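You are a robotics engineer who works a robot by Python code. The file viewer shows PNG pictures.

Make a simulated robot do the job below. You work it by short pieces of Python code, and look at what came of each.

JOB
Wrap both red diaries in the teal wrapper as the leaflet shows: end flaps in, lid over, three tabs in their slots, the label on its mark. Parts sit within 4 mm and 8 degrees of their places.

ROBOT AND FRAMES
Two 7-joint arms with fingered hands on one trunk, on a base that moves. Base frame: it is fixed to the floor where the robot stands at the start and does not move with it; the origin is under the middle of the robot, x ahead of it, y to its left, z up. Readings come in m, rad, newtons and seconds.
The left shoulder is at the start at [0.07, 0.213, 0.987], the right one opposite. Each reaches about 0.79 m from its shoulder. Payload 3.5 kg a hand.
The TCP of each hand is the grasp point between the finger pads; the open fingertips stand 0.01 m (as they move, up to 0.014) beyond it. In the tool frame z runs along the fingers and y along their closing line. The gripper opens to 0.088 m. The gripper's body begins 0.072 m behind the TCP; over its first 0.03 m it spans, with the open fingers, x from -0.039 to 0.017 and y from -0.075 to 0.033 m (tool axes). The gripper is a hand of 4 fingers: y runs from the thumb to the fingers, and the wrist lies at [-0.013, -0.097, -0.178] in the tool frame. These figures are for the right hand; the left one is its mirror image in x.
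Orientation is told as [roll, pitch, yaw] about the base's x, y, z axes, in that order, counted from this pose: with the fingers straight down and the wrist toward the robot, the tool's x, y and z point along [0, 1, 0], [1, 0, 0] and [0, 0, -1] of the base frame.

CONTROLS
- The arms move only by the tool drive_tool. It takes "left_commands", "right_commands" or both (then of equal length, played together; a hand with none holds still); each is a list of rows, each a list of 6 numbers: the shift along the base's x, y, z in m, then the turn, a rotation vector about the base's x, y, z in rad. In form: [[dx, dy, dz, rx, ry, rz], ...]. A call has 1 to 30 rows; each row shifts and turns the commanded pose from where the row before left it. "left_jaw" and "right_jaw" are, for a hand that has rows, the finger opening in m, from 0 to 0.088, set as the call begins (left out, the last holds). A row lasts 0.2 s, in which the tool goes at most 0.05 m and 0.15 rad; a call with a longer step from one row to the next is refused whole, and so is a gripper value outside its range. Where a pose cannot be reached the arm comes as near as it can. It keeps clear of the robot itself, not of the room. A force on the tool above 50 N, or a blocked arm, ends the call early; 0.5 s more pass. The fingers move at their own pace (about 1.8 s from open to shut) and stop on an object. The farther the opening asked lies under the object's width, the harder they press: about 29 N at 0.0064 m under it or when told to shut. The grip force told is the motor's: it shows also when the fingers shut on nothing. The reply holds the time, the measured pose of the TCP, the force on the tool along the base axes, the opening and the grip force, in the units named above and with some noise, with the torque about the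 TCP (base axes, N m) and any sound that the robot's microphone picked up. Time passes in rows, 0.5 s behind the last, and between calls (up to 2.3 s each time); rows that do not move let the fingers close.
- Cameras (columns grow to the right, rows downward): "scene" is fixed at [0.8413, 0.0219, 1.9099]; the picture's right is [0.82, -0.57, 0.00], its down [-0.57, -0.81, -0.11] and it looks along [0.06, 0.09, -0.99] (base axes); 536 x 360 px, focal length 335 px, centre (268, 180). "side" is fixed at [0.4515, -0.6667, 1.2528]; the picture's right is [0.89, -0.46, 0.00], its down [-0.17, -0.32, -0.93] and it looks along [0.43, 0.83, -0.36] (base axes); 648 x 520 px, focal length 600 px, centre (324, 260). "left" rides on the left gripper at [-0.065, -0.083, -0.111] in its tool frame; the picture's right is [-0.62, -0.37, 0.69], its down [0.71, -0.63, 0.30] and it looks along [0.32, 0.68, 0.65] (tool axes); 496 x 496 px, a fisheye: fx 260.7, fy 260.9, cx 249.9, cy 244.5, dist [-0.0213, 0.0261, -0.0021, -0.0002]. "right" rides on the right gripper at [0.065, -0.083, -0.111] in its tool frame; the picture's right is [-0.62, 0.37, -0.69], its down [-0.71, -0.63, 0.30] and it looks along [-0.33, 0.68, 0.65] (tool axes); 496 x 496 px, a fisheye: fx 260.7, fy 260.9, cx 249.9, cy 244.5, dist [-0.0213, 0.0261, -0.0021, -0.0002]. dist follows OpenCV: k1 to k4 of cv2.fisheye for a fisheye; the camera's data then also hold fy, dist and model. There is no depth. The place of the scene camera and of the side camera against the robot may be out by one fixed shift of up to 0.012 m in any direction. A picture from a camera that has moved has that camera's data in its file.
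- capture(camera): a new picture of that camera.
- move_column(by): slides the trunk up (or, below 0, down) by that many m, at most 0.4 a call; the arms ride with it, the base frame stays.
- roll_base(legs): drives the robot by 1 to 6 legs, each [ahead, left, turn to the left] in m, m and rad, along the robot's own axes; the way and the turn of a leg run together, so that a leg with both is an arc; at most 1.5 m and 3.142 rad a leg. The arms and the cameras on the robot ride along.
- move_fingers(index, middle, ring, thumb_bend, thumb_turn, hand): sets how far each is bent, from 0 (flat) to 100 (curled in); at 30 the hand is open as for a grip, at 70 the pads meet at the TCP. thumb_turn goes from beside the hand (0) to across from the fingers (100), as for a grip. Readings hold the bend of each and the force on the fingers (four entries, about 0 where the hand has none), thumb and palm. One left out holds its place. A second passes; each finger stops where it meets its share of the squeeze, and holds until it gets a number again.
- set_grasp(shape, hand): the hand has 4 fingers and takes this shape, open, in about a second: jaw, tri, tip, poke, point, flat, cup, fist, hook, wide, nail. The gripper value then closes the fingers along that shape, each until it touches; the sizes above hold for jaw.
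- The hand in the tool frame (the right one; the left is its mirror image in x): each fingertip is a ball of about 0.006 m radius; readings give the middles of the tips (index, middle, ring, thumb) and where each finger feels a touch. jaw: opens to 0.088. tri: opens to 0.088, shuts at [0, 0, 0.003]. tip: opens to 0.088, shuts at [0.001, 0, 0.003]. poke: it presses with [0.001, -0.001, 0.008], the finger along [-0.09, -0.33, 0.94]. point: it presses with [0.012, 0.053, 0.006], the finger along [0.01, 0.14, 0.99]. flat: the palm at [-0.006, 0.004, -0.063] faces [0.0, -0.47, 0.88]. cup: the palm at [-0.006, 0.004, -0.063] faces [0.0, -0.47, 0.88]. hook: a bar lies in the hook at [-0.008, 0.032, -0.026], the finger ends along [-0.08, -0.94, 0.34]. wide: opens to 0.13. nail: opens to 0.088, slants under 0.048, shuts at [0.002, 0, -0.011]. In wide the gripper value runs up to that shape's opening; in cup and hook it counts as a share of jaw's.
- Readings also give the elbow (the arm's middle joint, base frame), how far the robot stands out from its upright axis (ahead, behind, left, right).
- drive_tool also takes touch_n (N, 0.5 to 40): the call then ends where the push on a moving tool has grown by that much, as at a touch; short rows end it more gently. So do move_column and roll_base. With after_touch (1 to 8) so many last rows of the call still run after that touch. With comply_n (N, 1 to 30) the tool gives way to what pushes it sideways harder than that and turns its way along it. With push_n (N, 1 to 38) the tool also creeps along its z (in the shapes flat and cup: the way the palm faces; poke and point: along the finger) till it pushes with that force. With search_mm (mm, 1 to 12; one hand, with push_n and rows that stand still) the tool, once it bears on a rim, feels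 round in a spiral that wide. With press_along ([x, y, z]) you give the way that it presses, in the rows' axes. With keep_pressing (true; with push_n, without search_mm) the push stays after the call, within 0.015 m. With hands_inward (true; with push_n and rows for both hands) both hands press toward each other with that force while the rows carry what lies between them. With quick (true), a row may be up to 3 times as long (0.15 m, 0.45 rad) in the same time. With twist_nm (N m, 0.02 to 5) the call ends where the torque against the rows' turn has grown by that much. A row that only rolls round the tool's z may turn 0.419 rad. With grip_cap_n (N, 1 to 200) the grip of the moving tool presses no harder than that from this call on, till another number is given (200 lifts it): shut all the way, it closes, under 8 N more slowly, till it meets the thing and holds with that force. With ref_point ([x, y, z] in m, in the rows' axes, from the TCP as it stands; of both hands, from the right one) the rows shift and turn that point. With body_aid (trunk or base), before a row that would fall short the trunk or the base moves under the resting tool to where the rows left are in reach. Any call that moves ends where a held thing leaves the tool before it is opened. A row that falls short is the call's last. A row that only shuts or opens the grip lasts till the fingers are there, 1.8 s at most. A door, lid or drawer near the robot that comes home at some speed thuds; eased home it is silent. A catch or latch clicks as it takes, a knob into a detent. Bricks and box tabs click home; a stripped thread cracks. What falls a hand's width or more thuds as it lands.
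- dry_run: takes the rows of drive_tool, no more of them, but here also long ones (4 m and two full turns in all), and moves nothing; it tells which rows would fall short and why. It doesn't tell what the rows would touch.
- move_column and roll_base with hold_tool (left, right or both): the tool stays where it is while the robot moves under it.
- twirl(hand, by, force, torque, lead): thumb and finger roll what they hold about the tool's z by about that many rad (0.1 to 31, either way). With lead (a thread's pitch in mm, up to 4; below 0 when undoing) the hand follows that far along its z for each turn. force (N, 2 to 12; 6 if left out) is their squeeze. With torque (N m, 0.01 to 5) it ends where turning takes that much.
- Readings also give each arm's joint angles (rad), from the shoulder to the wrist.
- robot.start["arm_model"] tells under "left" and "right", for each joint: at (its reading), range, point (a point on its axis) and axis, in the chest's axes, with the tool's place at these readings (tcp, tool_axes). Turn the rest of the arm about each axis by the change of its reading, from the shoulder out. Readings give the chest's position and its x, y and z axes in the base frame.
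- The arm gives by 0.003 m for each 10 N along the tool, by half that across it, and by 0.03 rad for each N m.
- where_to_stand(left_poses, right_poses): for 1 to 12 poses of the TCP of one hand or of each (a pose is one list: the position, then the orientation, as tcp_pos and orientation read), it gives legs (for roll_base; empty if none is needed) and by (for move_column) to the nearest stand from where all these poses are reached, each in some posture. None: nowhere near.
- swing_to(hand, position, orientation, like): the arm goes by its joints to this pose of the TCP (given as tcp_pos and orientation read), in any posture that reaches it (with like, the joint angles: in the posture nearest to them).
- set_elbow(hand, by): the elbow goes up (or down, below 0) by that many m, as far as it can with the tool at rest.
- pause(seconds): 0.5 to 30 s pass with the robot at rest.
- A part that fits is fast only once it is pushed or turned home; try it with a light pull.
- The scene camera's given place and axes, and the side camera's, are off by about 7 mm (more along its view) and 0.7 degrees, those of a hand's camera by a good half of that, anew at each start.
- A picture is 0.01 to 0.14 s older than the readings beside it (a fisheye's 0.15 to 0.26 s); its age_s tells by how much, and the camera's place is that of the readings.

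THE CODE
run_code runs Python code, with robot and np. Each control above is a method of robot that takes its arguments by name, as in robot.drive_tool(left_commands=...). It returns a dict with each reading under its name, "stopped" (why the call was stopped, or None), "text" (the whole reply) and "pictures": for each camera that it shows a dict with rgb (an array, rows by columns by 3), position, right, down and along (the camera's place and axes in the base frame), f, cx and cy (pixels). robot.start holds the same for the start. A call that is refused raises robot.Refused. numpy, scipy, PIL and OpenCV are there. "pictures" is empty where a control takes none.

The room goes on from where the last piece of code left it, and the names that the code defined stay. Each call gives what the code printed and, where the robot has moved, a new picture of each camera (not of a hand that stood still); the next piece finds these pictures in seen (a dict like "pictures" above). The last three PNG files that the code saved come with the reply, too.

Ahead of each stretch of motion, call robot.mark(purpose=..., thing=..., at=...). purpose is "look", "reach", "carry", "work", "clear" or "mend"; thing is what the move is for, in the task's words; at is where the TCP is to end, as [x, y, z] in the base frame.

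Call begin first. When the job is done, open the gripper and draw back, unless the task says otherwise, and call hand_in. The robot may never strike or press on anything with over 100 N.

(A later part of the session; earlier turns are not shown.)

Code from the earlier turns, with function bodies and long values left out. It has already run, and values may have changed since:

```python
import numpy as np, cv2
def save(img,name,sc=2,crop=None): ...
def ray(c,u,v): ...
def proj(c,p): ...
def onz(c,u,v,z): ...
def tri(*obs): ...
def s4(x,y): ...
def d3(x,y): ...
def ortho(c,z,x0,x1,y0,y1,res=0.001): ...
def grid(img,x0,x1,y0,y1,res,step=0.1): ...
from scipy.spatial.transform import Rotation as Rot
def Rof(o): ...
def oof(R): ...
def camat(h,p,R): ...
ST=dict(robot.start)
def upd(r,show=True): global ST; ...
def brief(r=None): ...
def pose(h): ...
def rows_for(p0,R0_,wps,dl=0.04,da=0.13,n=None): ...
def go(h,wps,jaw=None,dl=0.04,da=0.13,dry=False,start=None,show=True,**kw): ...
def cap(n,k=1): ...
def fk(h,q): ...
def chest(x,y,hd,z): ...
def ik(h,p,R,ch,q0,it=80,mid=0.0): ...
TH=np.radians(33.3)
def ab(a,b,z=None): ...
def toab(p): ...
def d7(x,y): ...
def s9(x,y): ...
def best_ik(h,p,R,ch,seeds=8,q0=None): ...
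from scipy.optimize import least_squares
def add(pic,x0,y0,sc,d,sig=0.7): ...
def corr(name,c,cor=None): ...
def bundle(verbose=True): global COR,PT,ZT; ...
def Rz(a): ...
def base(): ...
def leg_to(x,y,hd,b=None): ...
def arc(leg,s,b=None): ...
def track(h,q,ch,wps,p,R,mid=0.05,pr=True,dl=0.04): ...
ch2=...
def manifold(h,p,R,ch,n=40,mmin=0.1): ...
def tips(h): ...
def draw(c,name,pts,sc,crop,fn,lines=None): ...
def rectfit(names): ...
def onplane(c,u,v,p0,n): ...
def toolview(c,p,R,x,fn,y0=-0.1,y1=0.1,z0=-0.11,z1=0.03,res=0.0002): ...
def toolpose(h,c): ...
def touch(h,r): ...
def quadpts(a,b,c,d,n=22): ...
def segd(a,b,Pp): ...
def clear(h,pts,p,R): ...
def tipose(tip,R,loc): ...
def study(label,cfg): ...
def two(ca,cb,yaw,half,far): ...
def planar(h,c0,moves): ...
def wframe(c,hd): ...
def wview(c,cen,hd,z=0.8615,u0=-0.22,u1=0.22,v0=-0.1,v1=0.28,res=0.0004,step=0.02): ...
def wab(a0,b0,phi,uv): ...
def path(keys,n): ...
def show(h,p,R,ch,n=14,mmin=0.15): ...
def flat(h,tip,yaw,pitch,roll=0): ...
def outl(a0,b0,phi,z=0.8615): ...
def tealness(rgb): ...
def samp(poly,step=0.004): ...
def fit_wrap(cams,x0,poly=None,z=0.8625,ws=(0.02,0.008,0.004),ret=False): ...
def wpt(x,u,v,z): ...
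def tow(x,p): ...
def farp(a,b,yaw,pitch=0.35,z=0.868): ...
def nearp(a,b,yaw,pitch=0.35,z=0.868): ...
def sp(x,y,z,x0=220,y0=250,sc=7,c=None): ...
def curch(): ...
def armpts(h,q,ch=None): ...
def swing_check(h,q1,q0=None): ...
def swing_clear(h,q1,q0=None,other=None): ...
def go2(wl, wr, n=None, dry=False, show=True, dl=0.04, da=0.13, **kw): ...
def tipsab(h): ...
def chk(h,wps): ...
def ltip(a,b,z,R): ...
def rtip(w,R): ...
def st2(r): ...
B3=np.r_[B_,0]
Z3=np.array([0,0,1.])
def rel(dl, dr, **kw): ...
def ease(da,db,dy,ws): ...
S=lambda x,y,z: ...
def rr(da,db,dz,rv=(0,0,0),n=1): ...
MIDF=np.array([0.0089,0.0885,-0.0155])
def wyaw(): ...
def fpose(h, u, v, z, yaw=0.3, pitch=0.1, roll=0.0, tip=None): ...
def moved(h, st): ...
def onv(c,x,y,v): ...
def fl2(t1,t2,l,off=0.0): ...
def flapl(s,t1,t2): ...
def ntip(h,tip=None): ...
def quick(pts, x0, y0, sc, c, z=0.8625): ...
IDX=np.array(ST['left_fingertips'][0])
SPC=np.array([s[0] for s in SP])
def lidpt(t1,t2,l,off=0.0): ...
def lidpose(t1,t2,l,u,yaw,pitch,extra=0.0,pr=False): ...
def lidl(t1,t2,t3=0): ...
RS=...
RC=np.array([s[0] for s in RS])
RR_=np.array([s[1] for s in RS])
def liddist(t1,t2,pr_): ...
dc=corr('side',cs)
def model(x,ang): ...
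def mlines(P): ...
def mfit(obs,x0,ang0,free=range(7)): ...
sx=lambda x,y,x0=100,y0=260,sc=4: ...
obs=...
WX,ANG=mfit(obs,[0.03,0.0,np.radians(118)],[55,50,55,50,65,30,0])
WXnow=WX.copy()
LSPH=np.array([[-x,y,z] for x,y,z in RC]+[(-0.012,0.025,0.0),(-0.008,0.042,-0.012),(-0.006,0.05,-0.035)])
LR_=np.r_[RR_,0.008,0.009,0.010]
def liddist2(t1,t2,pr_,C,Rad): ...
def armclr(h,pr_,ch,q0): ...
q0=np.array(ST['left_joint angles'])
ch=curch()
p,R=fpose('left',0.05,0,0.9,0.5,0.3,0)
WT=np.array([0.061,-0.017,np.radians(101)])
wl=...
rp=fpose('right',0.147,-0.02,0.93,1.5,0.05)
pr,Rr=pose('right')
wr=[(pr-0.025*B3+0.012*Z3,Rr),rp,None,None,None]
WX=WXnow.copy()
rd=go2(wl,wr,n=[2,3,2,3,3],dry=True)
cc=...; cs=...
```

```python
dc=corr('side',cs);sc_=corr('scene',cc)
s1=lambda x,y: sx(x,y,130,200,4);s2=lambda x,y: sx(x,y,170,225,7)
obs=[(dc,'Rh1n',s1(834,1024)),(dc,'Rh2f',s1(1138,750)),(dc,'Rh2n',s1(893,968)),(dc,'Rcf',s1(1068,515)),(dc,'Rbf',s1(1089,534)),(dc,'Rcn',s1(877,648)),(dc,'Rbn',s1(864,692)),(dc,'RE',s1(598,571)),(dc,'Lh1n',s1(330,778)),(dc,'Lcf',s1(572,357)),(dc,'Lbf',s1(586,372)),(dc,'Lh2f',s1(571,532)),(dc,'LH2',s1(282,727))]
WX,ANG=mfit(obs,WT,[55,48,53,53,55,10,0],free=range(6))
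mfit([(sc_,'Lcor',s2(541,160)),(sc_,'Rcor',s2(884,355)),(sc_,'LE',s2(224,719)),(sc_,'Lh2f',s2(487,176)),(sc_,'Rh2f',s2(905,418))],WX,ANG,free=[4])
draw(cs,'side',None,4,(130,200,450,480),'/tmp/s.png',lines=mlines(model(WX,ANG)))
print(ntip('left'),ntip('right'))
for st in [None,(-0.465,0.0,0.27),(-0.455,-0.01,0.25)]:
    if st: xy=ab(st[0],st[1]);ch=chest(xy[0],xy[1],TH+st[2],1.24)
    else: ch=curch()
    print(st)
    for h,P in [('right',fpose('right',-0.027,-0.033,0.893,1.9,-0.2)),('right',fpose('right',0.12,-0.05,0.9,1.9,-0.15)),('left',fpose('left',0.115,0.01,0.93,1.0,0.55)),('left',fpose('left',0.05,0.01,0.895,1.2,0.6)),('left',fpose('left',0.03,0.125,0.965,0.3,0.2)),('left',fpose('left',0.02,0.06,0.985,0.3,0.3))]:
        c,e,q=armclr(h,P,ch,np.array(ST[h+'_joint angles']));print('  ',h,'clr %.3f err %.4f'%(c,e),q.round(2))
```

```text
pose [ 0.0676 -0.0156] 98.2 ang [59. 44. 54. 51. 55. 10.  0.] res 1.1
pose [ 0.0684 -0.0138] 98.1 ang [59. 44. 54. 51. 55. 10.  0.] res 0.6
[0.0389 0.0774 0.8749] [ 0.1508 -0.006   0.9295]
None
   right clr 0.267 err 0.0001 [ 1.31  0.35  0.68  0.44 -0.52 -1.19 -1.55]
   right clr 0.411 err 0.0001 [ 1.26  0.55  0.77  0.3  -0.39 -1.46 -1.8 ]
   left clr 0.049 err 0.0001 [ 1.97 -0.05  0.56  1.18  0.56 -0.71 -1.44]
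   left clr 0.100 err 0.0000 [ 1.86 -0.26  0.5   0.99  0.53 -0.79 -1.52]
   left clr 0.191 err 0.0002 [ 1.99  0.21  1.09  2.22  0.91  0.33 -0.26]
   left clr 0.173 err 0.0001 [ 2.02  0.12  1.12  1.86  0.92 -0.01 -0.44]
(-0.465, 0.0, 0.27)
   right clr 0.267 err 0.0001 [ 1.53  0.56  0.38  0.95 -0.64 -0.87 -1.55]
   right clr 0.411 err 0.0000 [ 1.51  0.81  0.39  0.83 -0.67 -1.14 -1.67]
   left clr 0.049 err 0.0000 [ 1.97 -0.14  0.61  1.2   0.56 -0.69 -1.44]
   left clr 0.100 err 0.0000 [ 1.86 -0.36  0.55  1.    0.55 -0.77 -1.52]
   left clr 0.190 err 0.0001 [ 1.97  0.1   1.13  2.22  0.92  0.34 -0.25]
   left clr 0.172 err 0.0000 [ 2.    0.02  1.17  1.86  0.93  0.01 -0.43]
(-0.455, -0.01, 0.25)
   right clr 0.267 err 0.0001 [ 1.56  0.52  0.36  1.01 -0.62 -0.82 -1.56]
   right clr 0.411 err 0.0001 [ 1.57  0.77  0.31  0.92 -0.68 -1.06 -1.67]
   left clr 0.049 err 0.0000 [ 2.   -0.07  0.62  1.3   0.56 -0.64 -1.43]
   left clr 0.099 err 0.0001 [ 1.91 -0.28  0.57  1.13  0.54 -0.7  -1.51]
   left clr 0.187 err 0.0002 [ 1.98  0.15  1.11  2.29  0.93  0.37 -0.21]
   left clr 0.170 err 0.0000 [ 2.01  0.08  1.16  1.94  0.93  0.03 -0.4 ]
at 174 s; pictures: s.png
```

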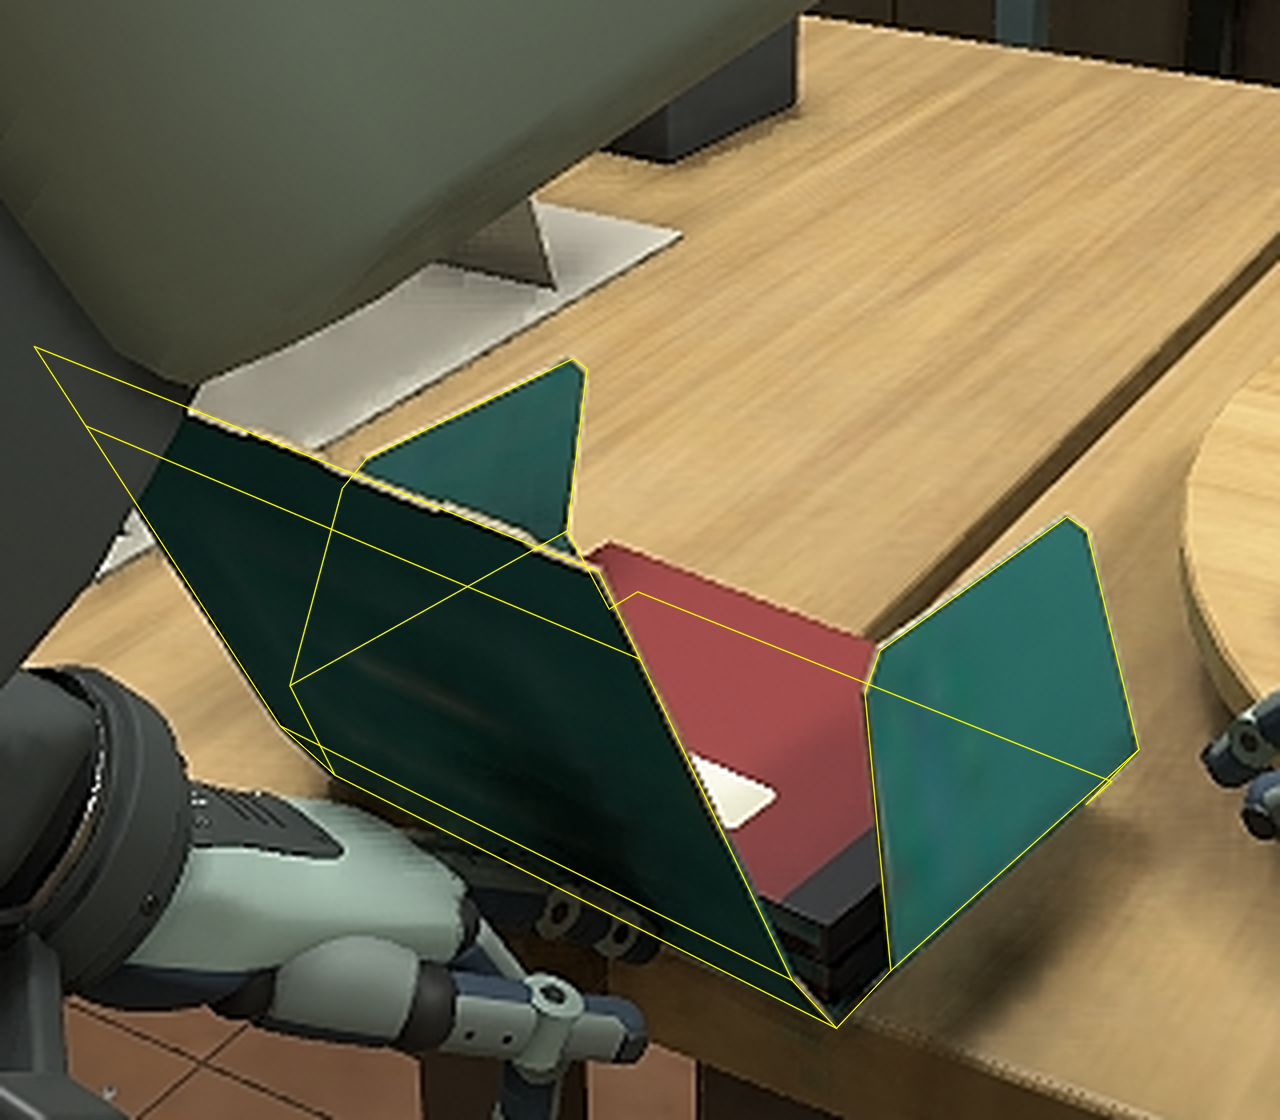

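```python
RF_=[((0.0096,0.0766,-0.0158),0.007),((0.0096,0.066,-0.026),0.0083),((0.010,0.046,-0.041),0.0095),((0.011,0.012,-0.066),0.012),((-0.0088,0.089,-0.0164),0.007),((-0.0088,0.0785,-0.0265),0.0083),((-0.008,0.058,-0.043),0.0095),((-0.0275,0.0827,-0.0201),0.007),((-0.0275,0.072,-0.030),0.0083),((-0.026,0.052,-0.047),0.0095)]
RFC=np.array([s[0] for s in RF_]);RFR=np.array([s[1] for s in RF_]);AC=np.r_[RFC,RC];AR=np.r_[RFR,RR_]
def wc(P,C): W=P[0]+C@P[1].T;return np.array([np.r_[tow(WX,w),w[2]] for w in W])
for yw in(1.8,1.95):
  for pt in(-0.1,-0.2,-0.3):
    for ro in(-0.1,0.0,0.15):
        P=fpose('right',-0.035,-0.036,0.9,yw,pt,ro);U=wc(P,AC);dz=0.8885-(U[[0,4,7],2]-0.005).min();P=(P[0]+dz*Z3,P[1]);U=wc(P,AC)
        b=next(90-t for t in range(20,90) if liddist2(90,t,P,AC,AR)[0]<0.002)
        # right flap angle: first sphere it meets
        g=0
        while g<40:
            d=np.array([-np.cos(np.radians(g)),np.sin(np.radians(g))]);h=np.array([0.088,0.889]);s=np.clip((U[:,[0,2]]-h)@d,0,0.074)
            q=np.c_[h[0]+s*d[0],np.clip(U[:,1],-0.05,0.05),h[1]+s*d[1]]
            if (np.linalg.norm(U-q,axis=1)-AR).min()<0: break
            g+=1
        print(yw,pt,ro,'beta',b,'gamma',g,'tips u',U[[0,4,7],0].round(3),'v',U[[0,4,7],1].round(3),'z',U[[0,4,7],2].round(4),'low cam/flange',(U[[14,15],2]-AR[[14,15]]).round(3))
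```

```text
1.8 -0.1 -0.1 beta 48 gamma 10 tips u [-0.019 -0.035 -0.033] v [-0.021 -0.036 -0.055] z [0.8935 0.8972 0.9021] low cam/flange [0.953 0.943]
1.8 -0.1 0.0 beta 45 gamma 12 tips u [-0.019 -0.035 -0.033] v [-0.021 -0.036 -0.056] z [0.8935 0.8953 0.8984] low cam/flange [0.952 0.95 ]
1.8 -0.1 0.15 beta 42 gamma 15 tips u [-0.019 -0.035 -0.034] v [-0.021 -0.036 -0.056] z [0.8944 0.8935 0.8937] low cam/flange [0.949 0.958]
1.8 -0.2 -0.1 beta 43 gamma 8 tips u [-0.02  -0.035 -0.032] v [-0.021 -0.036 -0.055] z [0.8935 0.8983 0.9025] low cam/flange [0.938 0.926]
1.8 -0.2 0.0 beta 41 gamma 10 tips u [-0.019 -0.035 -0.033] v [-0.021 -0.036 -0.056] z [0.8935 0.8966 0.8989] low cam/flange [0.937 0.932]
1.8 -0.2 0.15 beta 37 gamma 11 tips u [-0.019 -0.035 -0.033] v [-0.021 -0.036 -0.056] z [0.8936 0.8939 0.8935] low cam/flange [0.933 0.94 ]
1.8 -0.3 -0.1 beta 37 gamma 5 tips u [-0.02  -0.035 -0.032] v [-0.021 -0.036 -0.055] z [0.8935 0.8995 0.9029] low cam/flange [0.922 0.908]
1.8 -0.3 0.0 beta 35 gamma 7 tips u [-0.02  -0.035 -0.033] v [-0.021 -0.036 -0.056] z [0.8935 0.8977 0.8994] low cam/flange [0.921 0.914]
1.8 -0.3 0.15 beta 32 gamma 8 tips u [-0.019 -0.035 -0.033] v [-0.021 -0.036 -0.056] z [0.8935 0.8951 0.8941] low cam/flange [0.917 0.921]
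1.95 -0.1 -0.1 beta 41 gamma 11 tips u [-0.017 -0.035 -0.036] v [-0.023 -0.036 -0.055] z [0.8935 0.8972 0.9021] low cam/flange [0.953 0.943]
1.95 -0.1 0.0 beta 40 gamma 13 tips u [-0.017 -0.035 -0.036] v [-0.023 -0.036 -0.056] z [0.8935 0.8953 0.8984] low cam/flange [0.952 0.95 ]
1.95 -0.1 0.15 beta 37 gamma 15 tips u [-0.017 -0.035 -0.037] v [-0.024 -0.036 -0.056] z [0.8944 0.8935 0.8937] low cam/flange [0.949 0.958]
1.95 -0.2 -0.1 beta 37 gamma 8 tips u [-0.018 -0.035 -0.035] v [-0.023 -0.036 -0.055] z [0.8935 0.8983 0.9025] low cam/flange [0.938 0.926]
1.95 -0.2 0.0 beta 35 gamma 10 tips u [-0.017 -0.035 -0.036] v [-0.023 -0.036 -0.056] z [0.8935 0.8966 0.8989] low cam/flange [0.937 0.932]
1.95 -0.2 0.15 beta 33 gamma 11 tips u [-0.017 -0.035 -0.036] v [-0.024 -0.036 -0.056] z [0.8936 0.8939 0.8935] low cam/flange [0.933 0.94 ]
1.95 -0.3 -0.1 beta 31 gamma 5 tips u [-0.018 -0.035 -0.035] v [-0.023 -0.036 -0.056] z [0.8935 0.8995 0.9029] low cam/flange [0.922 0.908]
1.95 -0.3 0.0 beta 30 gamma 8 tips u [-0.018 -0.035 -0.035] v [-0.023 -0.036 -0.056] z [0.8935 0.8977 0.8994] low cam/flange [0.921 0.914]
1.95 -0.3 0.15 beta 28 gamma 8 tips u [-0.017 -0.035 -0.036] v [-0.024 -0.036 -0.056] z [0.8935 0.8951 0.8941] low cam/flange [0.917 0.921]
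at 174 s; pictures: none, as the robot has not moved
```

```python
import inspect, types
print(WX, ANG)
for c in ['scene','side','left','right']:
    r=robot.capture(camera=c)
    print(c, list(r['pictures'].keys()))
    from PIL import Image
    im=Image.fromarray(r['pictures'][c]['rgb'])
    if c in('side','scene'):
        im.resize((im.width*2,im.height*2),Image.LANCZOS).save(f'/tmp/now_{c}.png')
print(r['text'])
```

```text
save (img, name, sc=2, crop=None)
ray (c, u, v)
proj (c, p)
onz (c, u, v, z)
tri (*obs)
S (x, y, z)
s4 (x, y)
d3 (x, y)
ortho (c, z, x0, x1, y0, y1, res=0.001)
grid (img, x0, x1, y0, y1, res, step=0.1)
Rof (o)
oof (R)
camat (h, p, R)
upd (r, show=True)
brief (r=None)
pose (h)
rows_for (p0, R0_, wps, dl=0.04, da=0.13, n=None)
go (h, wps, jaw=None, dl=0.04, da=0.13, dry=False, start=None, show=True, **kw)
cap (n, k=1)
fk (h, q)
chest (x, y, hd, z)
ik (h, p, R, ch, q0, it=80, mid=0.0)
ab (a, b, z=None)
toab (p)
d7 (x, y)
s9 (x, y)
best_ik (h, p, R, ch, seeds=8, q0=None)
least_squares (fun, x0, jac='2-point', bounds=(-inf, inf), method='trf', ftol=1e-08, xtol=1e-08, gtol=1e-08, x_scale=None, loss='linear', f_scale=1.0, diff_step=None, tr_solver=None, tr_options=None, jac_sparsity=None, max_nfev=None, verbose=0, args=(), kwargs=None, callback=None, workers=None)
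add (pic, x0, y0, sc, d, sig=0.7)
corr (name, c, cor=None)
bundle (verbose=True)
Rz (a)
base ()
leg_to (x, y, hd, b=None)
arc (leg, s, b=None)
rel (dl, dr, **kw)
track (h, q, ch, wps, p, R, mid=0.05, pr=True, dl=0.04)
manifold (h, p, R, ch, n=40, mmin=0.1)
tips (h)
draw (c, name, pts, sc, crop, fn, lines=None)
rectfit (names)
onplane (c, u, v, p0, n)
toolview (c, p, R, x, fn, y0=-0.1, y1=0.1, z0=-0.11, z1=0.03, res=0.0002)
toolpose (h, c)
touch (h, r)
quadpts (a, b, c, d, n=22)
segd (a, b, Pp)
clear (h, pts, p, R)
tipose (tip, R, loc)
study (label, cfg)
two (ca, cb, yaw, half, far)
planar (h, c0, moves)
wframe (c, hd)
wview (c, cen, hd, z=0.8615, u0=-0.22, u1=0.22, v0=-0.1, v1=0.28, res=0.0004, step=0.02)
wab (a0, b0, phi, uv)
path (keys, n)
show (h, p, R, ch, n=14, mmin=0.15)
flat (h, tip, yaw, pitch, roll=0)
outl (a0, b0, phi, z=0.8615)
map_coordinates (input, coordinates, output=None, order=3, mode='constant', cval=0.0, prefilter=True)
gaussian_filter (input, sigma, order=0, output=None, mode='reflect', cval=0.0, truncate=4.0, *, radius=None, axes=None)
tealness (rgb)
samp (poly, step=0.004)
fit_wrap (cams, x0, poly=None, z=0.8625, ws=(0.02, 0.008, 0.004), ret=False)
wpt (x, u, v, z)
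tow (x, p)
wc (P, C)
farp (a, b, yaw, pitch=0.35, z=0.868)
nearp (a, b, yaw, pitch=0.35, z=0.868)
sp (x, y, z, x0=220, y0=250, sc=7, c=None)
curch ()
armpts (h, q, ch=None)
swing_check (h, q1, q0=None)
swing_clear (h, q1, q0=None, other=None)
go2 (wl, wr, n=None, dry=False, show=True, dl=0.04, da=0.13, **kw)
tipsab (h)
chk (h, wps)
ltip (a, b, z, R)
rtip (w, R)
st2 (r)
ease (da, db, dy, ws)
rr (da, db, dz, rv=(0, 0, 0), n=1)
wyaw ()
fpose (h, u, v, z, yaw=0.3, pitch=0.1, roll=0.0, tip=None)
moved (h, st)
onv (c, x, y, v)
fl2 (t1, t2, l, off=0.0)
flapl (s, t1, t2)
ntip (h, tip=None)
quick (pts, x0, y0, sc, c, z=0.8625)
lidpt (t1, t2, l, off=0.0)
lidpose (t1, t2, l, u, yaw, pitch, extra=0.0, pr=False)
lidl (t1, t2, t3=0)
liddist (t1, t2, pr_)
model (x, ang)
mlines (P)
mfit (obs, x0, ang0, free=range(0, 7))
sx (x, y, x0=100, y0=260, sc=4)
liddist2 (t1, t2, pr_, C, Rad)
armclr (h, pr_, ch, q0)
s1 (x, y)
s2 (x, y)
[ 0.0676 -0.0156  1.7133] [58.5147 44.4728 54.0413 51.45   54.7817 10.4228  0.    ]
scene ['scene']
side ['side']
left ['left']
right ['right']
taken
at 174 s; pictures: now_scene.png, now_side.png
```

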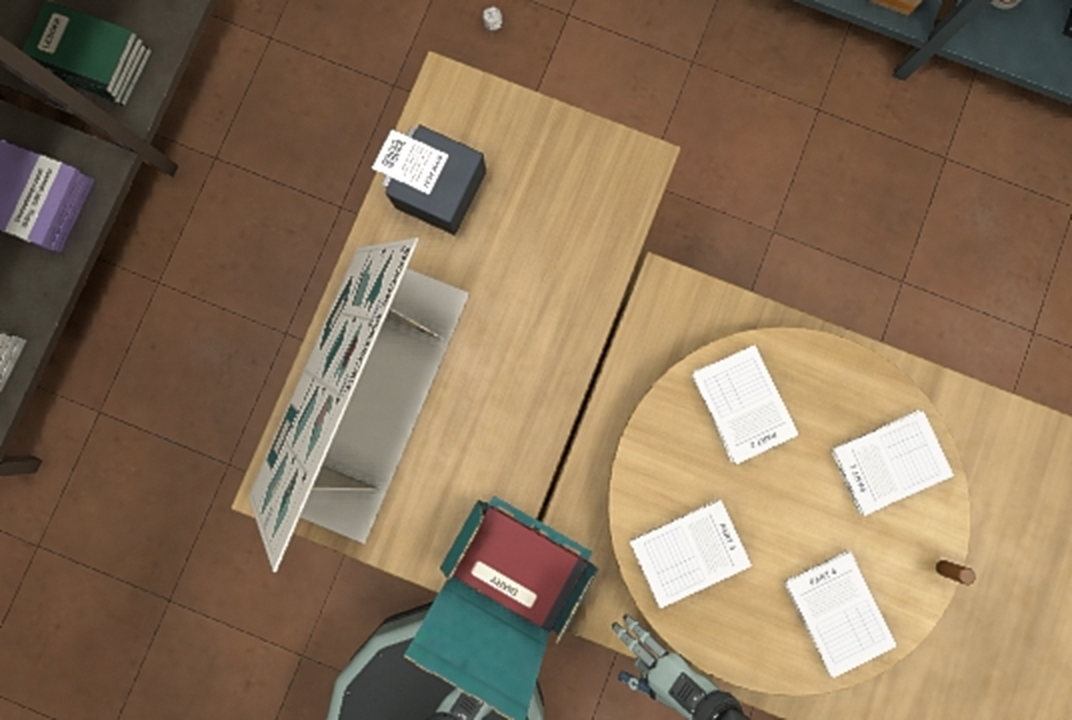

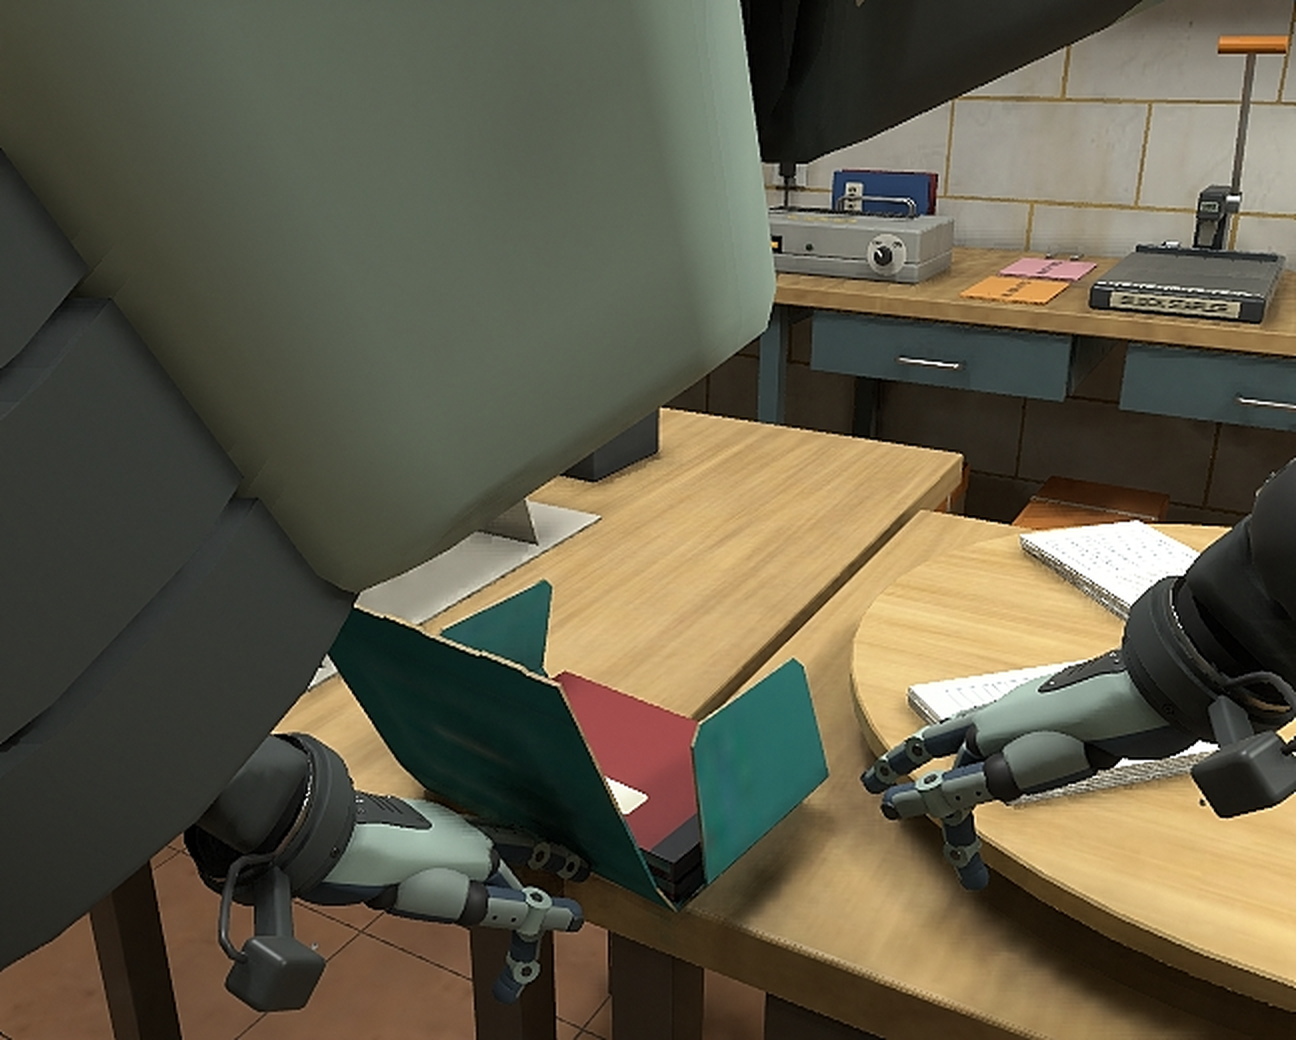

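```python
print(ST.keys())
for h in ['left','right']:
    print(h, pose(h), np.round([tow(WX,t) for t in tips(h)],4))
```

```text
dict_keys(['stopped', 'text', 't', 'left_tcp_pos', 'left_orientation', 'left_contact_force', 'left_wrist_torque', 'left_width', 'left_gripper_force', 'left_shape', 'left_bend', 'left_finger forces', 'left_fingertips', 'left_joint angles', 'left_elbow', 'right_tcp_pos', 'right_orientation', 'right_contact_force', 'right_wrist_torque', 'right_width', 'right_gripper_force', 'right_shape', 'right_bend', 'right_finger forces', 'right_fingertips', 'right_joint angles', 'right_elbow', 'trunk travel left (down, up)', 'robot x, y, heading', 'stands out', 'chest position', 'chest axes', 'pictures', 'arm_model', "left joints allow a turn about the tool's z of", 'cut short', "right joints allow a turn about the tool's z of", 'left_mean force', 'right_mean force', 'right_touch', 'stopped in row 4 (right hand)', 'taken', 'stopped in row 1 (right hand)', 'left_touch', 'left_still pressing with', 'right_still pressing with'])
left (array([ 0.5635, -0.2493,  0.8554]), array([[-0.2694,  0.9619,  0.0459],
       [ 0.963 ,  0.2693,  0.0066],
       [-0.006 ,  0.046 , -0.9989]])) [[0.0537 0.1449]
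 [0.0387 0.0774]
 [0.019  0.0811]
 [0.0741 0.1261]]
right (array([ 0.7881, -0.3703,  0.9181]), array([[-0.9495, -0.3135,  0.0135],
       [-0.3138,  0.9485, -0.044 ],
       [ 0.001 , -0.046 , -0.9989]])) [[ 0.2119  0.0155]
 [ 0.1529 -0.0047]
 [ 0.1586 -0.0238]
 [ 0.1856  0.0413]]
at 174 s; pictures: none, as the robot has not moved
```

```python
print(MIDF,IDX,len(LSPH),len(AC),len(SPC)); print(np.round(LSPH,3),LR_)
print(np.round(AC,3),AR)
print(ST['left_orientation'],wyaw(),ST['right_orientation'],ST['left_fingertips'],ST['right_fingertips'])
```

```text
[ 0.0089  0.0885 -0.0155] [-0.0168  0.0226 -0.001 ] 12 19 9
[[-0.034  0.047 -0.039]
 [-0.036  0.027 -0.052]
 [-0.03   0.    -0.07 ]
 [-0.015 -0.025 -0.09 ]
 [ 0.008 -0.058 -0.125]
 [-0.068 -0.088 -0.116]
 [-0.04  -0.075 -0.12 ]
 [-0.005  0.02  -0.068]
 [ 0.013 -0.097 -0.178]
 [-0.012  0.025  0.   ]
 [-0.008  0.042 -0.012]
 [-0.006  0.05  -0.035]] [0.01  0.012 0.016 0.025 0.037 0.027 0.014 0.013 0.045 0.008 0.009 0.01 ]
[[ 0.01   0.077 -0.016]
 [ 0.01   0.066 -0.026]
 [ 0.01   0.046 -0.041]
 [ 0.011  0.012 -0.066]
 [-0.009  0.089 -0.016]
 [-0.009  0.078 -0.026]
 [-0.008  0.058 -0.043]
 [-0.028  0.083 -0.02 ]
 [-0.028  0.072 -0.03 ]
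 [-0.026  0.052 -0.047]
 [ 0.034  0.047 -0.039]
 [ 0.036  0.027 -0.052]
 [ 0.03   0.    -0.07 ]
 [ 0.015 -0.025 -0.09 ]
 [-0.008 -0.058 -0.125]
 [ 0.068 -0.088 -0.116]
 [ 0.04  -0.075 -0.12 ]
 [ 0.005  0.02  -0.068]
 [-0.013 -0.097 -0.178]] [0.007  0.0083 0.0095 0.012  0.007  0.0083 0.0095 0.007  0.0083 0.0095 0.01   0.012  0.016  0.025  0.037  0.027  0.014  0.013  0.045 ]
[-0.006, -0.046, 0.273] 0.43873478523535514 [0.001, 0.046, 1.89] [[-0.0168, 0.0236, -0.0004], [0.0091, 0.0885, -0.0151], [0.0279, 0.0818, -0.0202], [-0.034, 0.0473, -0.0384]] [[0.0052, 0.0261, 0.0033], [-0.0078, 0.0863, -0.014], [-0.0275, 0.0827, -0.0201], [0.034, 0.0472, -0.0393]]
at 174 s; pictures: none, as the robot has not moved
```

```python
LC=np.r_[AC[4:10]*[-1,1,1],LSPH];LRR=np.r_[AR[4:10],LR_]
def UVZ(W): return np.array([np.r_[tow(WX,w),w[2]] for w in W])
def flapdist(s,t1,t2,pr_,C,Rad):
    p,R=pr_;U=UVZ(p+C@R.T);best=np.full(len(U),9.)
    for a,b,hv in ((np.array([0.0885,0.862]),fl2(t1,0,0),0.059),(fl2(t1,0,0),fl2(t1,t2,0.074),0.055)):
        d=b-a;P=np.c_[s*U[:,0],U[:,2]];k=np.clip((P-a)@d/(d@d),0,1);q=a+k[:,None]*d
        best=np.minimum(best,np.sqrt(((P-q)**2).sum(1)+np.maximum(0,np.abs(U[:,1])-hv)**2)-Rad)
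    return best.min(),best.argmin()
def interp(P0,P1,s):
    rv=Rot.from_matrix(P1[1]@P0[1].T).as_rotvec();return P0[0]*(1-s)+P1[0]*s,Rot.from_rotvec(rv*s).as_matrix()@P0[1]
def pathchk(h,P0,wps,ang):
    C,Rad=(LC,LRR) if h=='left' else (AC,AR)
    for w in wps:
        o=[interp(P0,w,s) for s in np.linspace(0.1,1,10)]
        print('  lid %.3f'%min(liddist2(ang[4],ang[5],x,C,Rad)[0] for x in o),'Lflap %.3f'%min(flapdist(-1,ang[2],ang[3],x,C,Rad)[0] for x in o),'Rflap %.3f'%min(flapdist(1,ang[0],ang[1],x,C,Rad)[0] for x in o),'low %.3f'%((w[0]+C@w[1].T)[:,2]-Rad).min())
        P0=w
WA=[fpose('left',-0.03,0.105,0.880,0.166,-0.03),fpose('left',0.06,0.112,0.89,0.3,0.05),fpose('left',0.125,0.105,0.915,0.55,0.3)]
pathchk('left',pose('left'),WA,ANG);chk('left',WA)
st=(-0.455,-0.01,0.25)
b0=base();d=TH+st[2]-b0[2];xy=ab(st[0],st[1])
pm=np.r_[xy[:2],0]+Rz(d)@(WA[-1][0]-np.r_[b0[:2],0]),Rz(d)@WA[-1][1]
t=pm[0]+pm[1]@MIDF;print('tip after ride',tow(WX,t),t[2])
pathchk('left',WA[-1],[pm],ANG)
```

```text
lid 0.003 Lflap 0.104 Rflap 0.049 low 0.855
  lid 0.020 Lflap 0.052 Rflap 0.077 low 0.870
  lid 0.013 Lflap 0.043 Rflap 0.159 low 0.909
now clr 0.157
 err 0.0001 [ 1.64 -0.15  0.95  1.96  0.94  0.84 -0.01] clr 0.157 elbow [-0.163  0.202  1.24 ] wrist [-0.221  0.031  1.037]
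 err 0.0001 [ 1.81  0.25  0.76  2.15  0.48  0.7  -0.59] clr 0.158 elbow [-0.184  0.321  1.286] wrist [-0.193  0.139  1.061]
 err 0.0001 [ 2.05  0.4   0.68  2.01  0.5   0.06 -0.96] clr 0.087 elbow [-0.221  0.362  1.346] wrist [-0.116  0.208  1.125]
tip after ride [-0.1553  0.0809] 0.9149999999999999
  lid 0.034 Lflap 0.048 Rflap 0.208 low 0.909
at 174 s; pictures: none, as the robot has not moved
```

```python
SW=[(58,49),(68,56),(78,64),(86,72),(90,80),(90,88)]
def Lsw(t,yaw,pitch,off=0.008,l=0.045,v=0.01):
    u,z=fl2(*t,l,off);return fpose('left',u,v,z,yaw,pitch)
def Rsw(t,yaw,pitch,off=0.008,l=0.045,v=-0.025):
    u,z=fl2(*t,l,off);return fpose('right',u,v,z,yaw,pitch)
yl=[1.0,1.04,1.08,1.12,1.16,1.2];pl_=[0.55]*6
yr=[1.55,1.6,1.65,1.7,1.75,1.8];pr_=[0.03,0.02,0.0,-0.02,-0.04,-0.06]
L0=[fpose('left',0.15,0.04,0.925,0.85,0.48),fpose('left',0.122,0.01,0.931,1.0,0.55)]
LS=[Lsw(t,y,p) for t,y,p in zip(SW,yl,pl_)]
R0=[fpose('right',0.122,-0.022,0.931,1.52,0.04)]
RS=[Rsw(t,y,p) for t,y,p in zip(SW,yr,pr_)]
for t in SW: print(t,fl2(*t,0.045,0.008).round(4))
chz=ST['chest position'][2];print(ST['chest position'],base())
ch2=chest(xy[0],xy[1],TH+st[2],chz)
def chk2(h,q,p,R,ch,wps):
    for w in wps:
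        o=track(h,q,ch,[w],p,R,pr=False);q,e,pts=o[-1];p,R=w
        C,Rad=(LC,LRR) if h=='left' else (AC,AR)
        print(' err %.4f'%max(x[1] for x in o),q.round(2),'clr %.3f'%clear(h,pts,p,R),'wr-sh %.3f'%np.linalg.norm(pts[5]-pts[1]),'elbow',np.r_[toab(pts[3]),pts[3][2]].round(3))
    return q
qL=track('left',np.array(ST['left_joint angles']),curch(),WA,*pose('left'),pr=False)[-1][0]
print('left');qL2=chk2('left',qL,*pm,ch2,L0+LS)
pathchk('left',pm,L0,ANG)
HOLD=fpose('right',-0.040,-0.036,0.895,1.95,-0.22,0.05)
print('right');qR2=chk2('right',np.array(ST['right_joint angles']),*pose('right'),ch2,[pose('right')]+R0+RS+[HOLD])
def ttclr(pr_):
    W=pr_[0]+AC@pr_[1].T;A=np.array([toab(w) for w in W]);r=np.hypot(A[:,0]-0.30,A[:,1]+0.35)
    d=np.hypot(np.maximum(0,r-0.267),np.maximum(0,W[:,2]-0.915))-AR;return d.min().round(3),d.argmin()
print([ttclr(w) for w in R0+RS+[HOLD]])
```

```text
Traceback (most recent call last):
  File "code126", line 11, in <module>
    RS=[Rsw(t,y,p) for t,y,p in zip(SW,yr,pr_)]
        ~~~^^^^^^^
  File "code126", line 5, in Rsw
    u,z=fl2(*t,l,off);return fpose('right',u,v,z,yaw,pitch)
                             ~~~~~^^^^^^^^^^^^^^^^^^^^^^^^^
  File "code80", line 8, in fpose
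    R=Rof([s*roll,pitch,wyaw()+s*yaw]);t=(MIDF if tip is None else np.array(tip))*[-s,1,1]
  File "code4", line 10, in Rof
    def Rof(o): return Rot.from_euler('xyz',o).as_matrix()@R0
                       ~~~~~~~~~~~~~~~~~~~~~~~~~~~~~~~~~~~^~~
ValueError: setting an array element with a sequence. The requested array has an inhomogeneous shape after 3 dimensions. The detected shape was (1, 2, 3) + inhomogeneous part.
at 174 s; pictures: none, as the robot has not moved
```

```python
R0=np.array([[0,1,0],[1,0,0],[0,0,-1.]]).T
import builtins
used=set()
def names(co):
    s=set(co.co_names)
    for k in co.co_consts:
        if isinstance(k,types.CodeType): s|=names(k)
    return s
for n_,f_ in list(globals().items()):
    if isinstance(f_,types.FunctionType) and f_.__code__.co_filename.startswith('code'):
        used|={x for x in names(f_.__code__) if x in globals() and not isinstance(globals()[x],(types.FunctionType,types.ModuleType))}
print(sorted(used))
print(pose('left')[1].round(3))
LA0=[fpose('left',0.15,0.04,0.925,0.85,0.48),fpose('left',0.122,0.01,0.931,1.0,0.55)]
LS=[Lsw(t,y,p) for t,y,p in zip(SW,yl,pl_)]
RA0=[fpose('right',0.122,-0.022,0.931,1.52,0.04)]
RS=[Rsw(t,y,p) for t,y,p in zip(SW,yr,pr_)]
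for t in SW: print(t,fl2(*t,0.045,0.008).round(4))
chz=ST['chest position'][2];print(ST['chest position'],base())
ch2=chest(xy[0],xy[1],TH+st[2],chz)
def chk2(h,q,p,R,ch,wps):
    for w in wps:
        o=track(h,q,ch,[w],p,R,pr=False);q,e,pts=o[-1];p,R=w
        print(' err %.4f'%max(x[1] for x in o),q.round(2),'clr %.3f'%clear(h,pts,p,R),'wr-sh %.3f'%np.linalg.norm(pts[5]-pts[1]),'elbow',np.r_[toab(pts[3]),pts[3][2]].round(3))
    return q
qL=track('left',np.array(ST['left_joint angles']),curch(),WA,*pose('left'),pr=False)[-1][0]
print('left');qL2=chk2('left',qL,*pm,ch2,LA0+LS)
pathchk('left',pm,LA0,ANG)
HOLD=fpose('right',-0.040,-0.036,0.895,1.95,-0.22,0.05)
print('right');qR2=chk2('right',np.array(ST['right_joint angles']),*pose('right'),ch2,[pose('right')]+RA0+RS+[HOLD])
def ttclr(pr_):
    W=pr_[0]+AC@pr_[1].T;A=np.array([toab(w) for w in W]);r=np.hypot(A[:,0]-0.30,A[:,1]+0.35)
    d=np.hypot(np.maximum(0,r-0.267),np.maximum(0,W[:,2]-0.915))-AR;return d.min().round(3),d.argmin()
print([ttclr(w) for w in RA0+RS+[HOLD]])
```

```text
['A3', 'AC', 'AM', 'AR', 'A_', 'B3', 'B_', 'CAM', 'COR', 'D', 'D0', 'FL_', 'KNOWN', 'LC', 'LEAFPTS', 'LRR', 'MID', 'MIDF', 'O', 'OBS', 'OUT', 'P', 'PIC', 'PT', 'R0', 'RC', 'RR_', 'Rot', 'S0', 'SPC', 'SPR', 'ST', 'T', 'TH', 'WX', 'Z3', 'ZKNOWN', 'ZT', 'dc', 'mid', 'r_', 'rng', 'robot', 'x']
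[[-0.269  0.962  0.046]
 [ 0.963  0.269  0.007]
 [-0.006  0.046 -0.999]]
(58, 49) [0.0978 0.9311]
(68, 56) [0.0805 0.9297]
(78, 64) [0.0638 0.9234]
(86, 72) [0.0517 0.9142]
(90, 80) [0.0456 0.9057]
(90, 88) [0.0438 0.8996]
[0.2239, -0.4418, 1.2372] [ 0.2194 -0.4428  0.749 ]
left
 err 0.0000 [ 2.04  0.15  0.65  1.56  0.55 -0.44 -1.34] clr 0.002 wr-sh 0.453 elbow [-0.185  0.306  1.352]
 err 0.0000 [ 2.01 -0.05  0.62  1.3   0.58 -0.65 -1.45] clr 0.043 wr-sh 0.496 elbow [-0.166  0.25   1.341]
 err 0.0000 [ 2.01 -0.09  0.65  1.3   0.59 -0.64 -1.41] clr 0.064 wr-sh 0.495 elbow [-0.165  0.238  1.341]
 err 0.0000 [ 2.   -0.13  0.66  1.29  0.58 -0.64 -1.42] clr 0.077 wr-sh 0.498 elbow [-0.163  0.227  1.338]
 err 0.0000 [ 1.98 -0.17  0.66  1.26  0.58 -0.65 -1.43] clr 0.088 wr-sh 0.502 elbow [-0.161  0.216  1.332]
 err 0.0000 [ 1.96 -0.2   0.65  1.23  0.57 -0.65 -1.45] clr 0.093 wr-sh 0.507 elbow [-0.158  0.207  1.324]
 err 0.0000 [ 1.93 -0.22  0.64  1.2   0.55 -0.66 -1.48] clr 0.095 wr-sh 0.511 elbow [-0.156  0.201  1.317]
 err 0.0000 [ 1.92 -0.24  0.62  1.17  0.53 -0.66 -1.52] clr 0.094 wr-sh 0.515 elbow [-0.155  0.197  1.311]
  lid 0.036 Lflap 0.046 Rflap 0.218 low 0.919
  lid 0.046 Lflap 0.021 Rflap 0.195 low 0.925
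right
 err 0.0002 [ 2.31  0.73 -0.34  1.85 -0.43 -0.38 -1.69] clr 0.438 wr-sh 0.397 elbow [-0.116 -0.356  1.361]
 err 0.0000 [ 2.23  0.69 -0.23  1.76 -0.42 -0.44 -1.65] clr 0.412 wr-sh 0.418 elbow [-0.101 -0.34   1.353]
 err 0.0000 [ 2.19  0.66 -0.16  1.73 -0.42 -0.44 -1.62] clr 0.390 wr-sh 0.424 elbow [-0.093 -0.328  1.348]
 err 0.0000 [ 2.14  0.63 -0.11  1.68 -0.43 -0.47 -1.62] clr 0.373 wr-sh 0.432 elbow [-0.085 -0.319  1.342]
 err 0.0000 [ 2.08  0.62 -0.06  1.62 -0.45 -0.49 -1.63] clr 0.356 wr-sh 0.444 elbow [-0.077 -0.311  1.329]
 err 0.0000 [ 2.    0.6  -0.01  1.55 -0.47 -0.53 -1.63] clr 0.343 wr-sh 0.457 elbow [-0.069 -0.305  1.313]
 err 0.0000 [ 1.93  0.6   0.03  1.47 -0.5  -0.58 -1.65] clr 0.335 wr-sh 0.471 elbow [-0.064 -0.301  1.296]
 err 0.0000 [ 1.86  0.6   0.07  1.38 -0.53 -0.64 -1.66] clr 0.332 wr-sh 0.484 elbow [-0.06  -0.299  1.281]
 err 0.0002 [ 1.45  0.48  0.51  0.8  -0.6  -1.02 -1.52] clr 0.255 wr-sh 0.555 elbow [-0.051 -0.255  1.18 ]
[(np.float64(0.025), np.int64(7)), (np.float64(0.035), np.int64(8)), (np.float64(0.043), np.int64(8)), (np.float64(0.046), np.int64(9)), (np.float64(0.046), np.int64(9)), (np.float64(0.039), np.int64(13)), (np.float64(0.029), np.int64(13)), (np.float64(0.016), np.int64(15))]
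at 174 s; pictures: none, as the robot has not moved
```

```python
def ride(P,st):
    b0=base();d=TH+st[2]-b0[2];xy=ab(st[0],st[1])
    return np.r_[xy[:2],0]+Rz(d)@(P[0]-np.r_[b0[:2],0]),Rz(d)@P[1]
WA=[fpose('left',-0.03,0.105,0.880,0.166,-0.03),fpose('left',0.05,0.114,0.888,0.35,0.05),fpose('left',0.100,0.112,0.90,0.7,0.2)]
pathchk('left',pose('left'),WA,ANG);chk('left',WA)
pm=ride(WA[-1],st);t=pm[0]+pm[1]@MIDF;print('tip after ride',tow(WX,t),t[2])
pathchk('left',WA[-1],[pm],ANG)
qL=track('left',np.array(ST['left_joint angles']),curch(),WA,*pose('left'),pr=False)[-1][0]
LA0=[fpose('left',0.128,0.05,0.922,0.78,0.42),fpose('left',0.116,0.01,0.931,0.95,0.55)]
chk2('left',qL,*pm,ch2,[pm]+LA0+LS[:2])
pathchk('left',pm,LA0,ANG)
```

```text
lid 0.003 Lflap 0.104 Rflap 0.049 low 0.855
  lid 0.021 Lflap 0.056 Rflap 0.076 low 0.868
  lid 0.015 Lflap 0.042 Rflap 0.148 low 0.889
now clr 0.157
 err 0.0001 [ 1.64 -0.15  0.95  1.96  0.94  0.84 -0.01] clr 0.157 elbow [-0.163  0.202  1.24 ] wrist [-0.221  0.031  1.037]
 err 0.0001 [ 1.81  0.24  0.74  2.14  0.43  0.68 -0.65] clr 0.158 elbow [-0.183  0.319  1.286] wrist [-0.192  0.137  1.059]
 err 0.0002 [ 1.98  0.42  0.62  2.02  0.31  0.13 -1.17] clr 0.098 elbow [-0.217  0.368  1.327] wrist [-0.126  0.213  1.096]
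tip after ride [-0.1298  0.0859] 0.8999999999999999
  lid 0.020 Lflap 0.032 Rflap 0.194 low 0.889
 err 0.0001 [ 1.98  0.41  0.62  2.    0.32  0.12 -1.16] clr 0.073 wr-sh 0.366 elbow [-0.211  0.377  1.326]
 err 0.0000 [ 2.06  0.18  0.66  1.7   0.49 -0.31 -1.2 ] clr 0.019 wr-sh 0.429 elbow [-0.189  0.313  1.355]
 err 0.0001 [ 2.02 -0.06  0.61  1.33  0.55 -0.63 -1.37] clr 0.049 wr-sh 0.493 elbow [-0.167  0.246  1.345]
 err 0.0000 [ 2.02 -0.1   0.62  1.31  0.54 -0.65 -1.38] clr 0.064 wr-sh 0.495 elbow [-0.166  0.235  1.344]
 err 0.0000 [ 2.01 -0.14  0.63  1.29  0.54 -0.65 -1.39] clr 0.078 wr-sh 0.498 elbow [-0.164  0.224  1.341]
  lid 0.019 Lflap 0.023 Rflap 0.199 low 0.916
  lid 0.022 Lflap 0.015 Rflap 0.187 low 0.925
at 174 s; pictures: none, as the robot has not moved
```

```python
WA=[fpose('left',-0.03,0.105,0.880,0.166,-0.03),fpose('left',0.05,0.114,0.888,0.35,0.05),fpose('left',0.104,0.112,0.90,0.65,0.25)]
pathchk('left',pose('left'),WA,ANG)
pm=ride(WA[-1],st);t=pm[0]+pm[1]@MIDF;print('tip after ride',tow(WX,t),t[2])
qL=track('left',np.array(ST['left_joint angles']),curch(),WA,*pose('left'),pr=False)[-1][0]
LA0=[fpose('left',0.134,0.065,0.915,0.6,0.52),fpose('left',0.125,0.03,0.927,0.7,0.6),fpose('left',0.116,0.01,0.931,0.88,0.6)]
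yl=[0.97,1.04,1.08,1.12,1.16,1.2];pl_=[0.58,0.56,0.55,0.55,0.55,0.55]
LS=[Lsw(t,y,p) for t,y,p in zip(SW,yl,pl_)]
chk2('left',qL,*pm,ch2,[pm,interp(pm,LA0[0],0.5)]+LA0+LS[:2])
pathchk('left',pm,LA0,ANG)
```

```text
lid 0.003 Lflap 0.104 Rflap 0.049 low 0.855
  lid 0.021 Lflap 0.056 Rflap 0.076 low 0.868
  lid 0.016 Lflap 0.043 Rflap 0.149 low 0.893
tip after ride [-0.1338  0.0862] 0.8999999999999999
 err 0.0001 [ 1.99  0.38  0.64  2.    0.39  0.11 -1.07] clr 0.072 wr-sh 0.365 elbow [-0.208  0.368  1.332]
 err 0.0000 [ 2.04  0.26  0.68  1.88  0.51 -0.09 -1.  ] clr 0.047 wr-sh 0.389 elbow [-0.196  0.335  1.35 ]
 err 0.0000 [ 2.07  0.14  0.7   1.74  0.61 -0.3  -0.98] clr 0.041 wr-sh 0.418 elbow [-0.186  0.3    1.36 ]
 err 0.0000 [ 2.05 -0.02  0.68  1.47  0.65 -0.54 -1.12] clr 0.055 wr-sh 0.468 elbow [-0.172  0.255  1.354]
 err 0.0000 [ 2.03 -0.11  0.61  1.3   0.6  -0.66 -1.3 ] clr 0.062 wr-sh 0.495 elbow [-0.166  0.233  1.345]
 err 0.0000 [ 2.02 -0.13  0.62  1.3   0.57 -0.66 -1.35] clr 0.072 wr-sh 0.497 elbow [-0.165  0.227  1.344]
 err 0.0000 [ 2.01 -0.15  0.62  1.29  0.54 -0.66 -1.39] clr 0.080 wr-sh 0.499 elbow [-0.164  0.221  1.341]
  lid 0.014 Lflap 0.030 Rflap 0.196 low 0.909
  lid 0.014 Lflap 0.021 Rflap 0.183 low 0.920
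  lid 0.033 Lflap 0.015 Rflap 0.182 low 0.924
at 174 s; pictures: none, as the robot has not moved
```

```python
robot.mark(purpose='reach',thing='left end flap of the wrapper',at=[float(x) for x in LA0[-1][0]])
r=go('left',WA,dl=0.03)
xy=ab(st[0],st[1])
if not r['stopped']:
    r=upd(robot.roll_base(legs=[leg_to(xy[0],xy[1],TH+st[2])],hold_tool='right'))
    print(toab(np.r_[base()[:2],0]),base()[2]-TH)
    robot.mark(purpose='reach',thing='right end flap of the wrapper',at=[float(x) for x in RA0[-1][0]])
    r=upd(robot.move_fingers(hand='right',index=0,middle=0,ring=0))
print(ntip('left'),ntip('right'),ST['right_bend'],ST['left_bend'])
```

```text
t 176.8 stopped: None
  L [ 0.4628 -0.0911  0.9076] [ 0.003  0.247 -0.215] F [0.2, 0.1, 0.0] w 0.0335 g 0.1 ff [0.0, 0.0, 0.0, 0.0, 0.0, 0.1]
  R [ 0.788  -0.3702  0.9181] [0.001 0.046 1.89 ] F [0.9, -0.5, 0.5] w 0.0408 g 0.0 ff [0.0, 0.0, 0.0, 0.0, 0.1, 0.0]
   ["left joints allow a turn about the tool's z of: [2.443, -2.094]"]
t 178.4 stopped: None
  L [ 0.4729 -0.0617  0.9066] [ 0.003  0.245 -0.132] F [-0.5, 0.5, 0.2] w 0.0335 g 0.0 ff [0.0, 0.0, 0.1, 0.1, 0.1, 0.0]
  R [ 0.788  -0.3697  0.9188] [0.002 0.043 1.889] F [-0.2, 0.3, 0.1] w 0.0408 g 0.1 ff [0.0, 0.0, 0.0, 0.1, 0.1, 0.1]
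[-0.4551 -0.0087] 0.2488053590858883
t 179.7 stopped: None
  L [ 0.473  -0.0614  0.9078] [ 0.003  0.247 -0.132] F [0.3, 0.8, 0.1] w 0.0335 g 0.1 ff [0.1, 0.0, 0.0, 0.0, 0.0, 0.1]
  R [ 0.7886 -0.3697  0.918 ] [0.002 0.043 1.889] F [0.4, 0.2, 0.8] w 0.0303 g 0.0 ff [0.0, 0.1, 0.0, 0.0, 0.1, 0.0]
[-0.1343  0.0873  0.9012] [ 0.1505 -0.0068  0.9297] [8.0, 0.0, 0.0, 71.0, 5.0] [55.0, 0.0, 0.0, 34.0, 6.0]
at 180 s; pictures: scene, right, left, side
```

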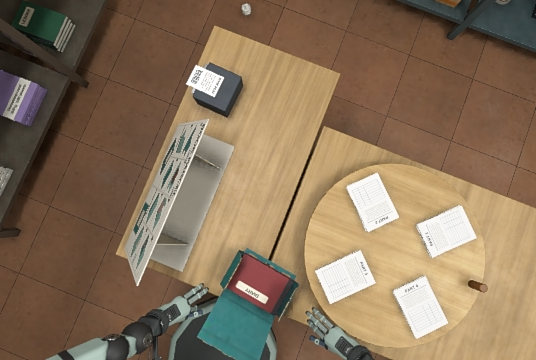

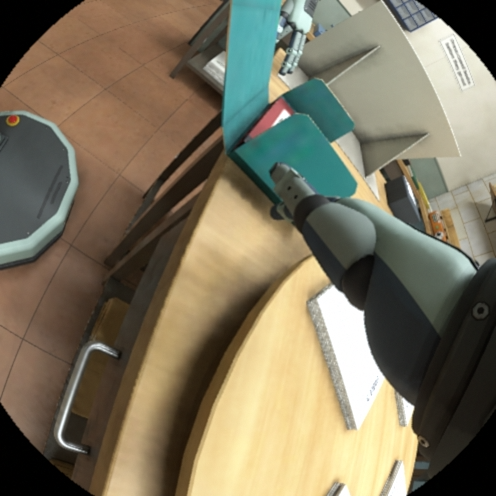

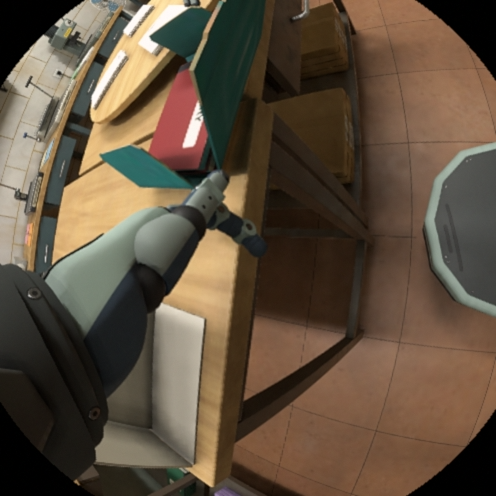

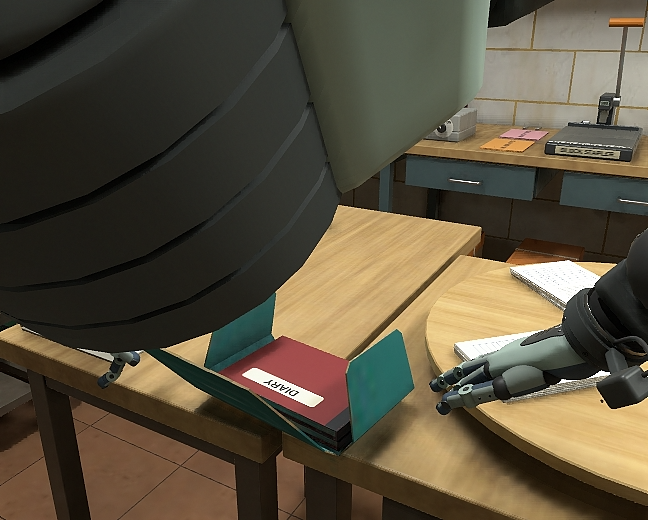

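```python
def look(ang,x=None,crops=None):
    global CS,CL,CR,CT
    x=WX if x is None else x
    CS,CL,CR,CT=cap('side',2),cap('left',2),cap('right',2),cap('scene',3)
    L=mlines(model(x,ang))
    draw(CS,'side',None,4,(130,270,450,480),'/tmp/a_side.png',L)
    draw(CL,'left',None,4,(70,0,330,240),'/tmp/a_left.png',L)
    draw(CT,'scene',None,7,(180,230,340,360),'/tmp/a_scene.png',L)
look(ANG)
```

```text
at 180 s; pictures: a_side.png, a_left.png, a_scene.png
```

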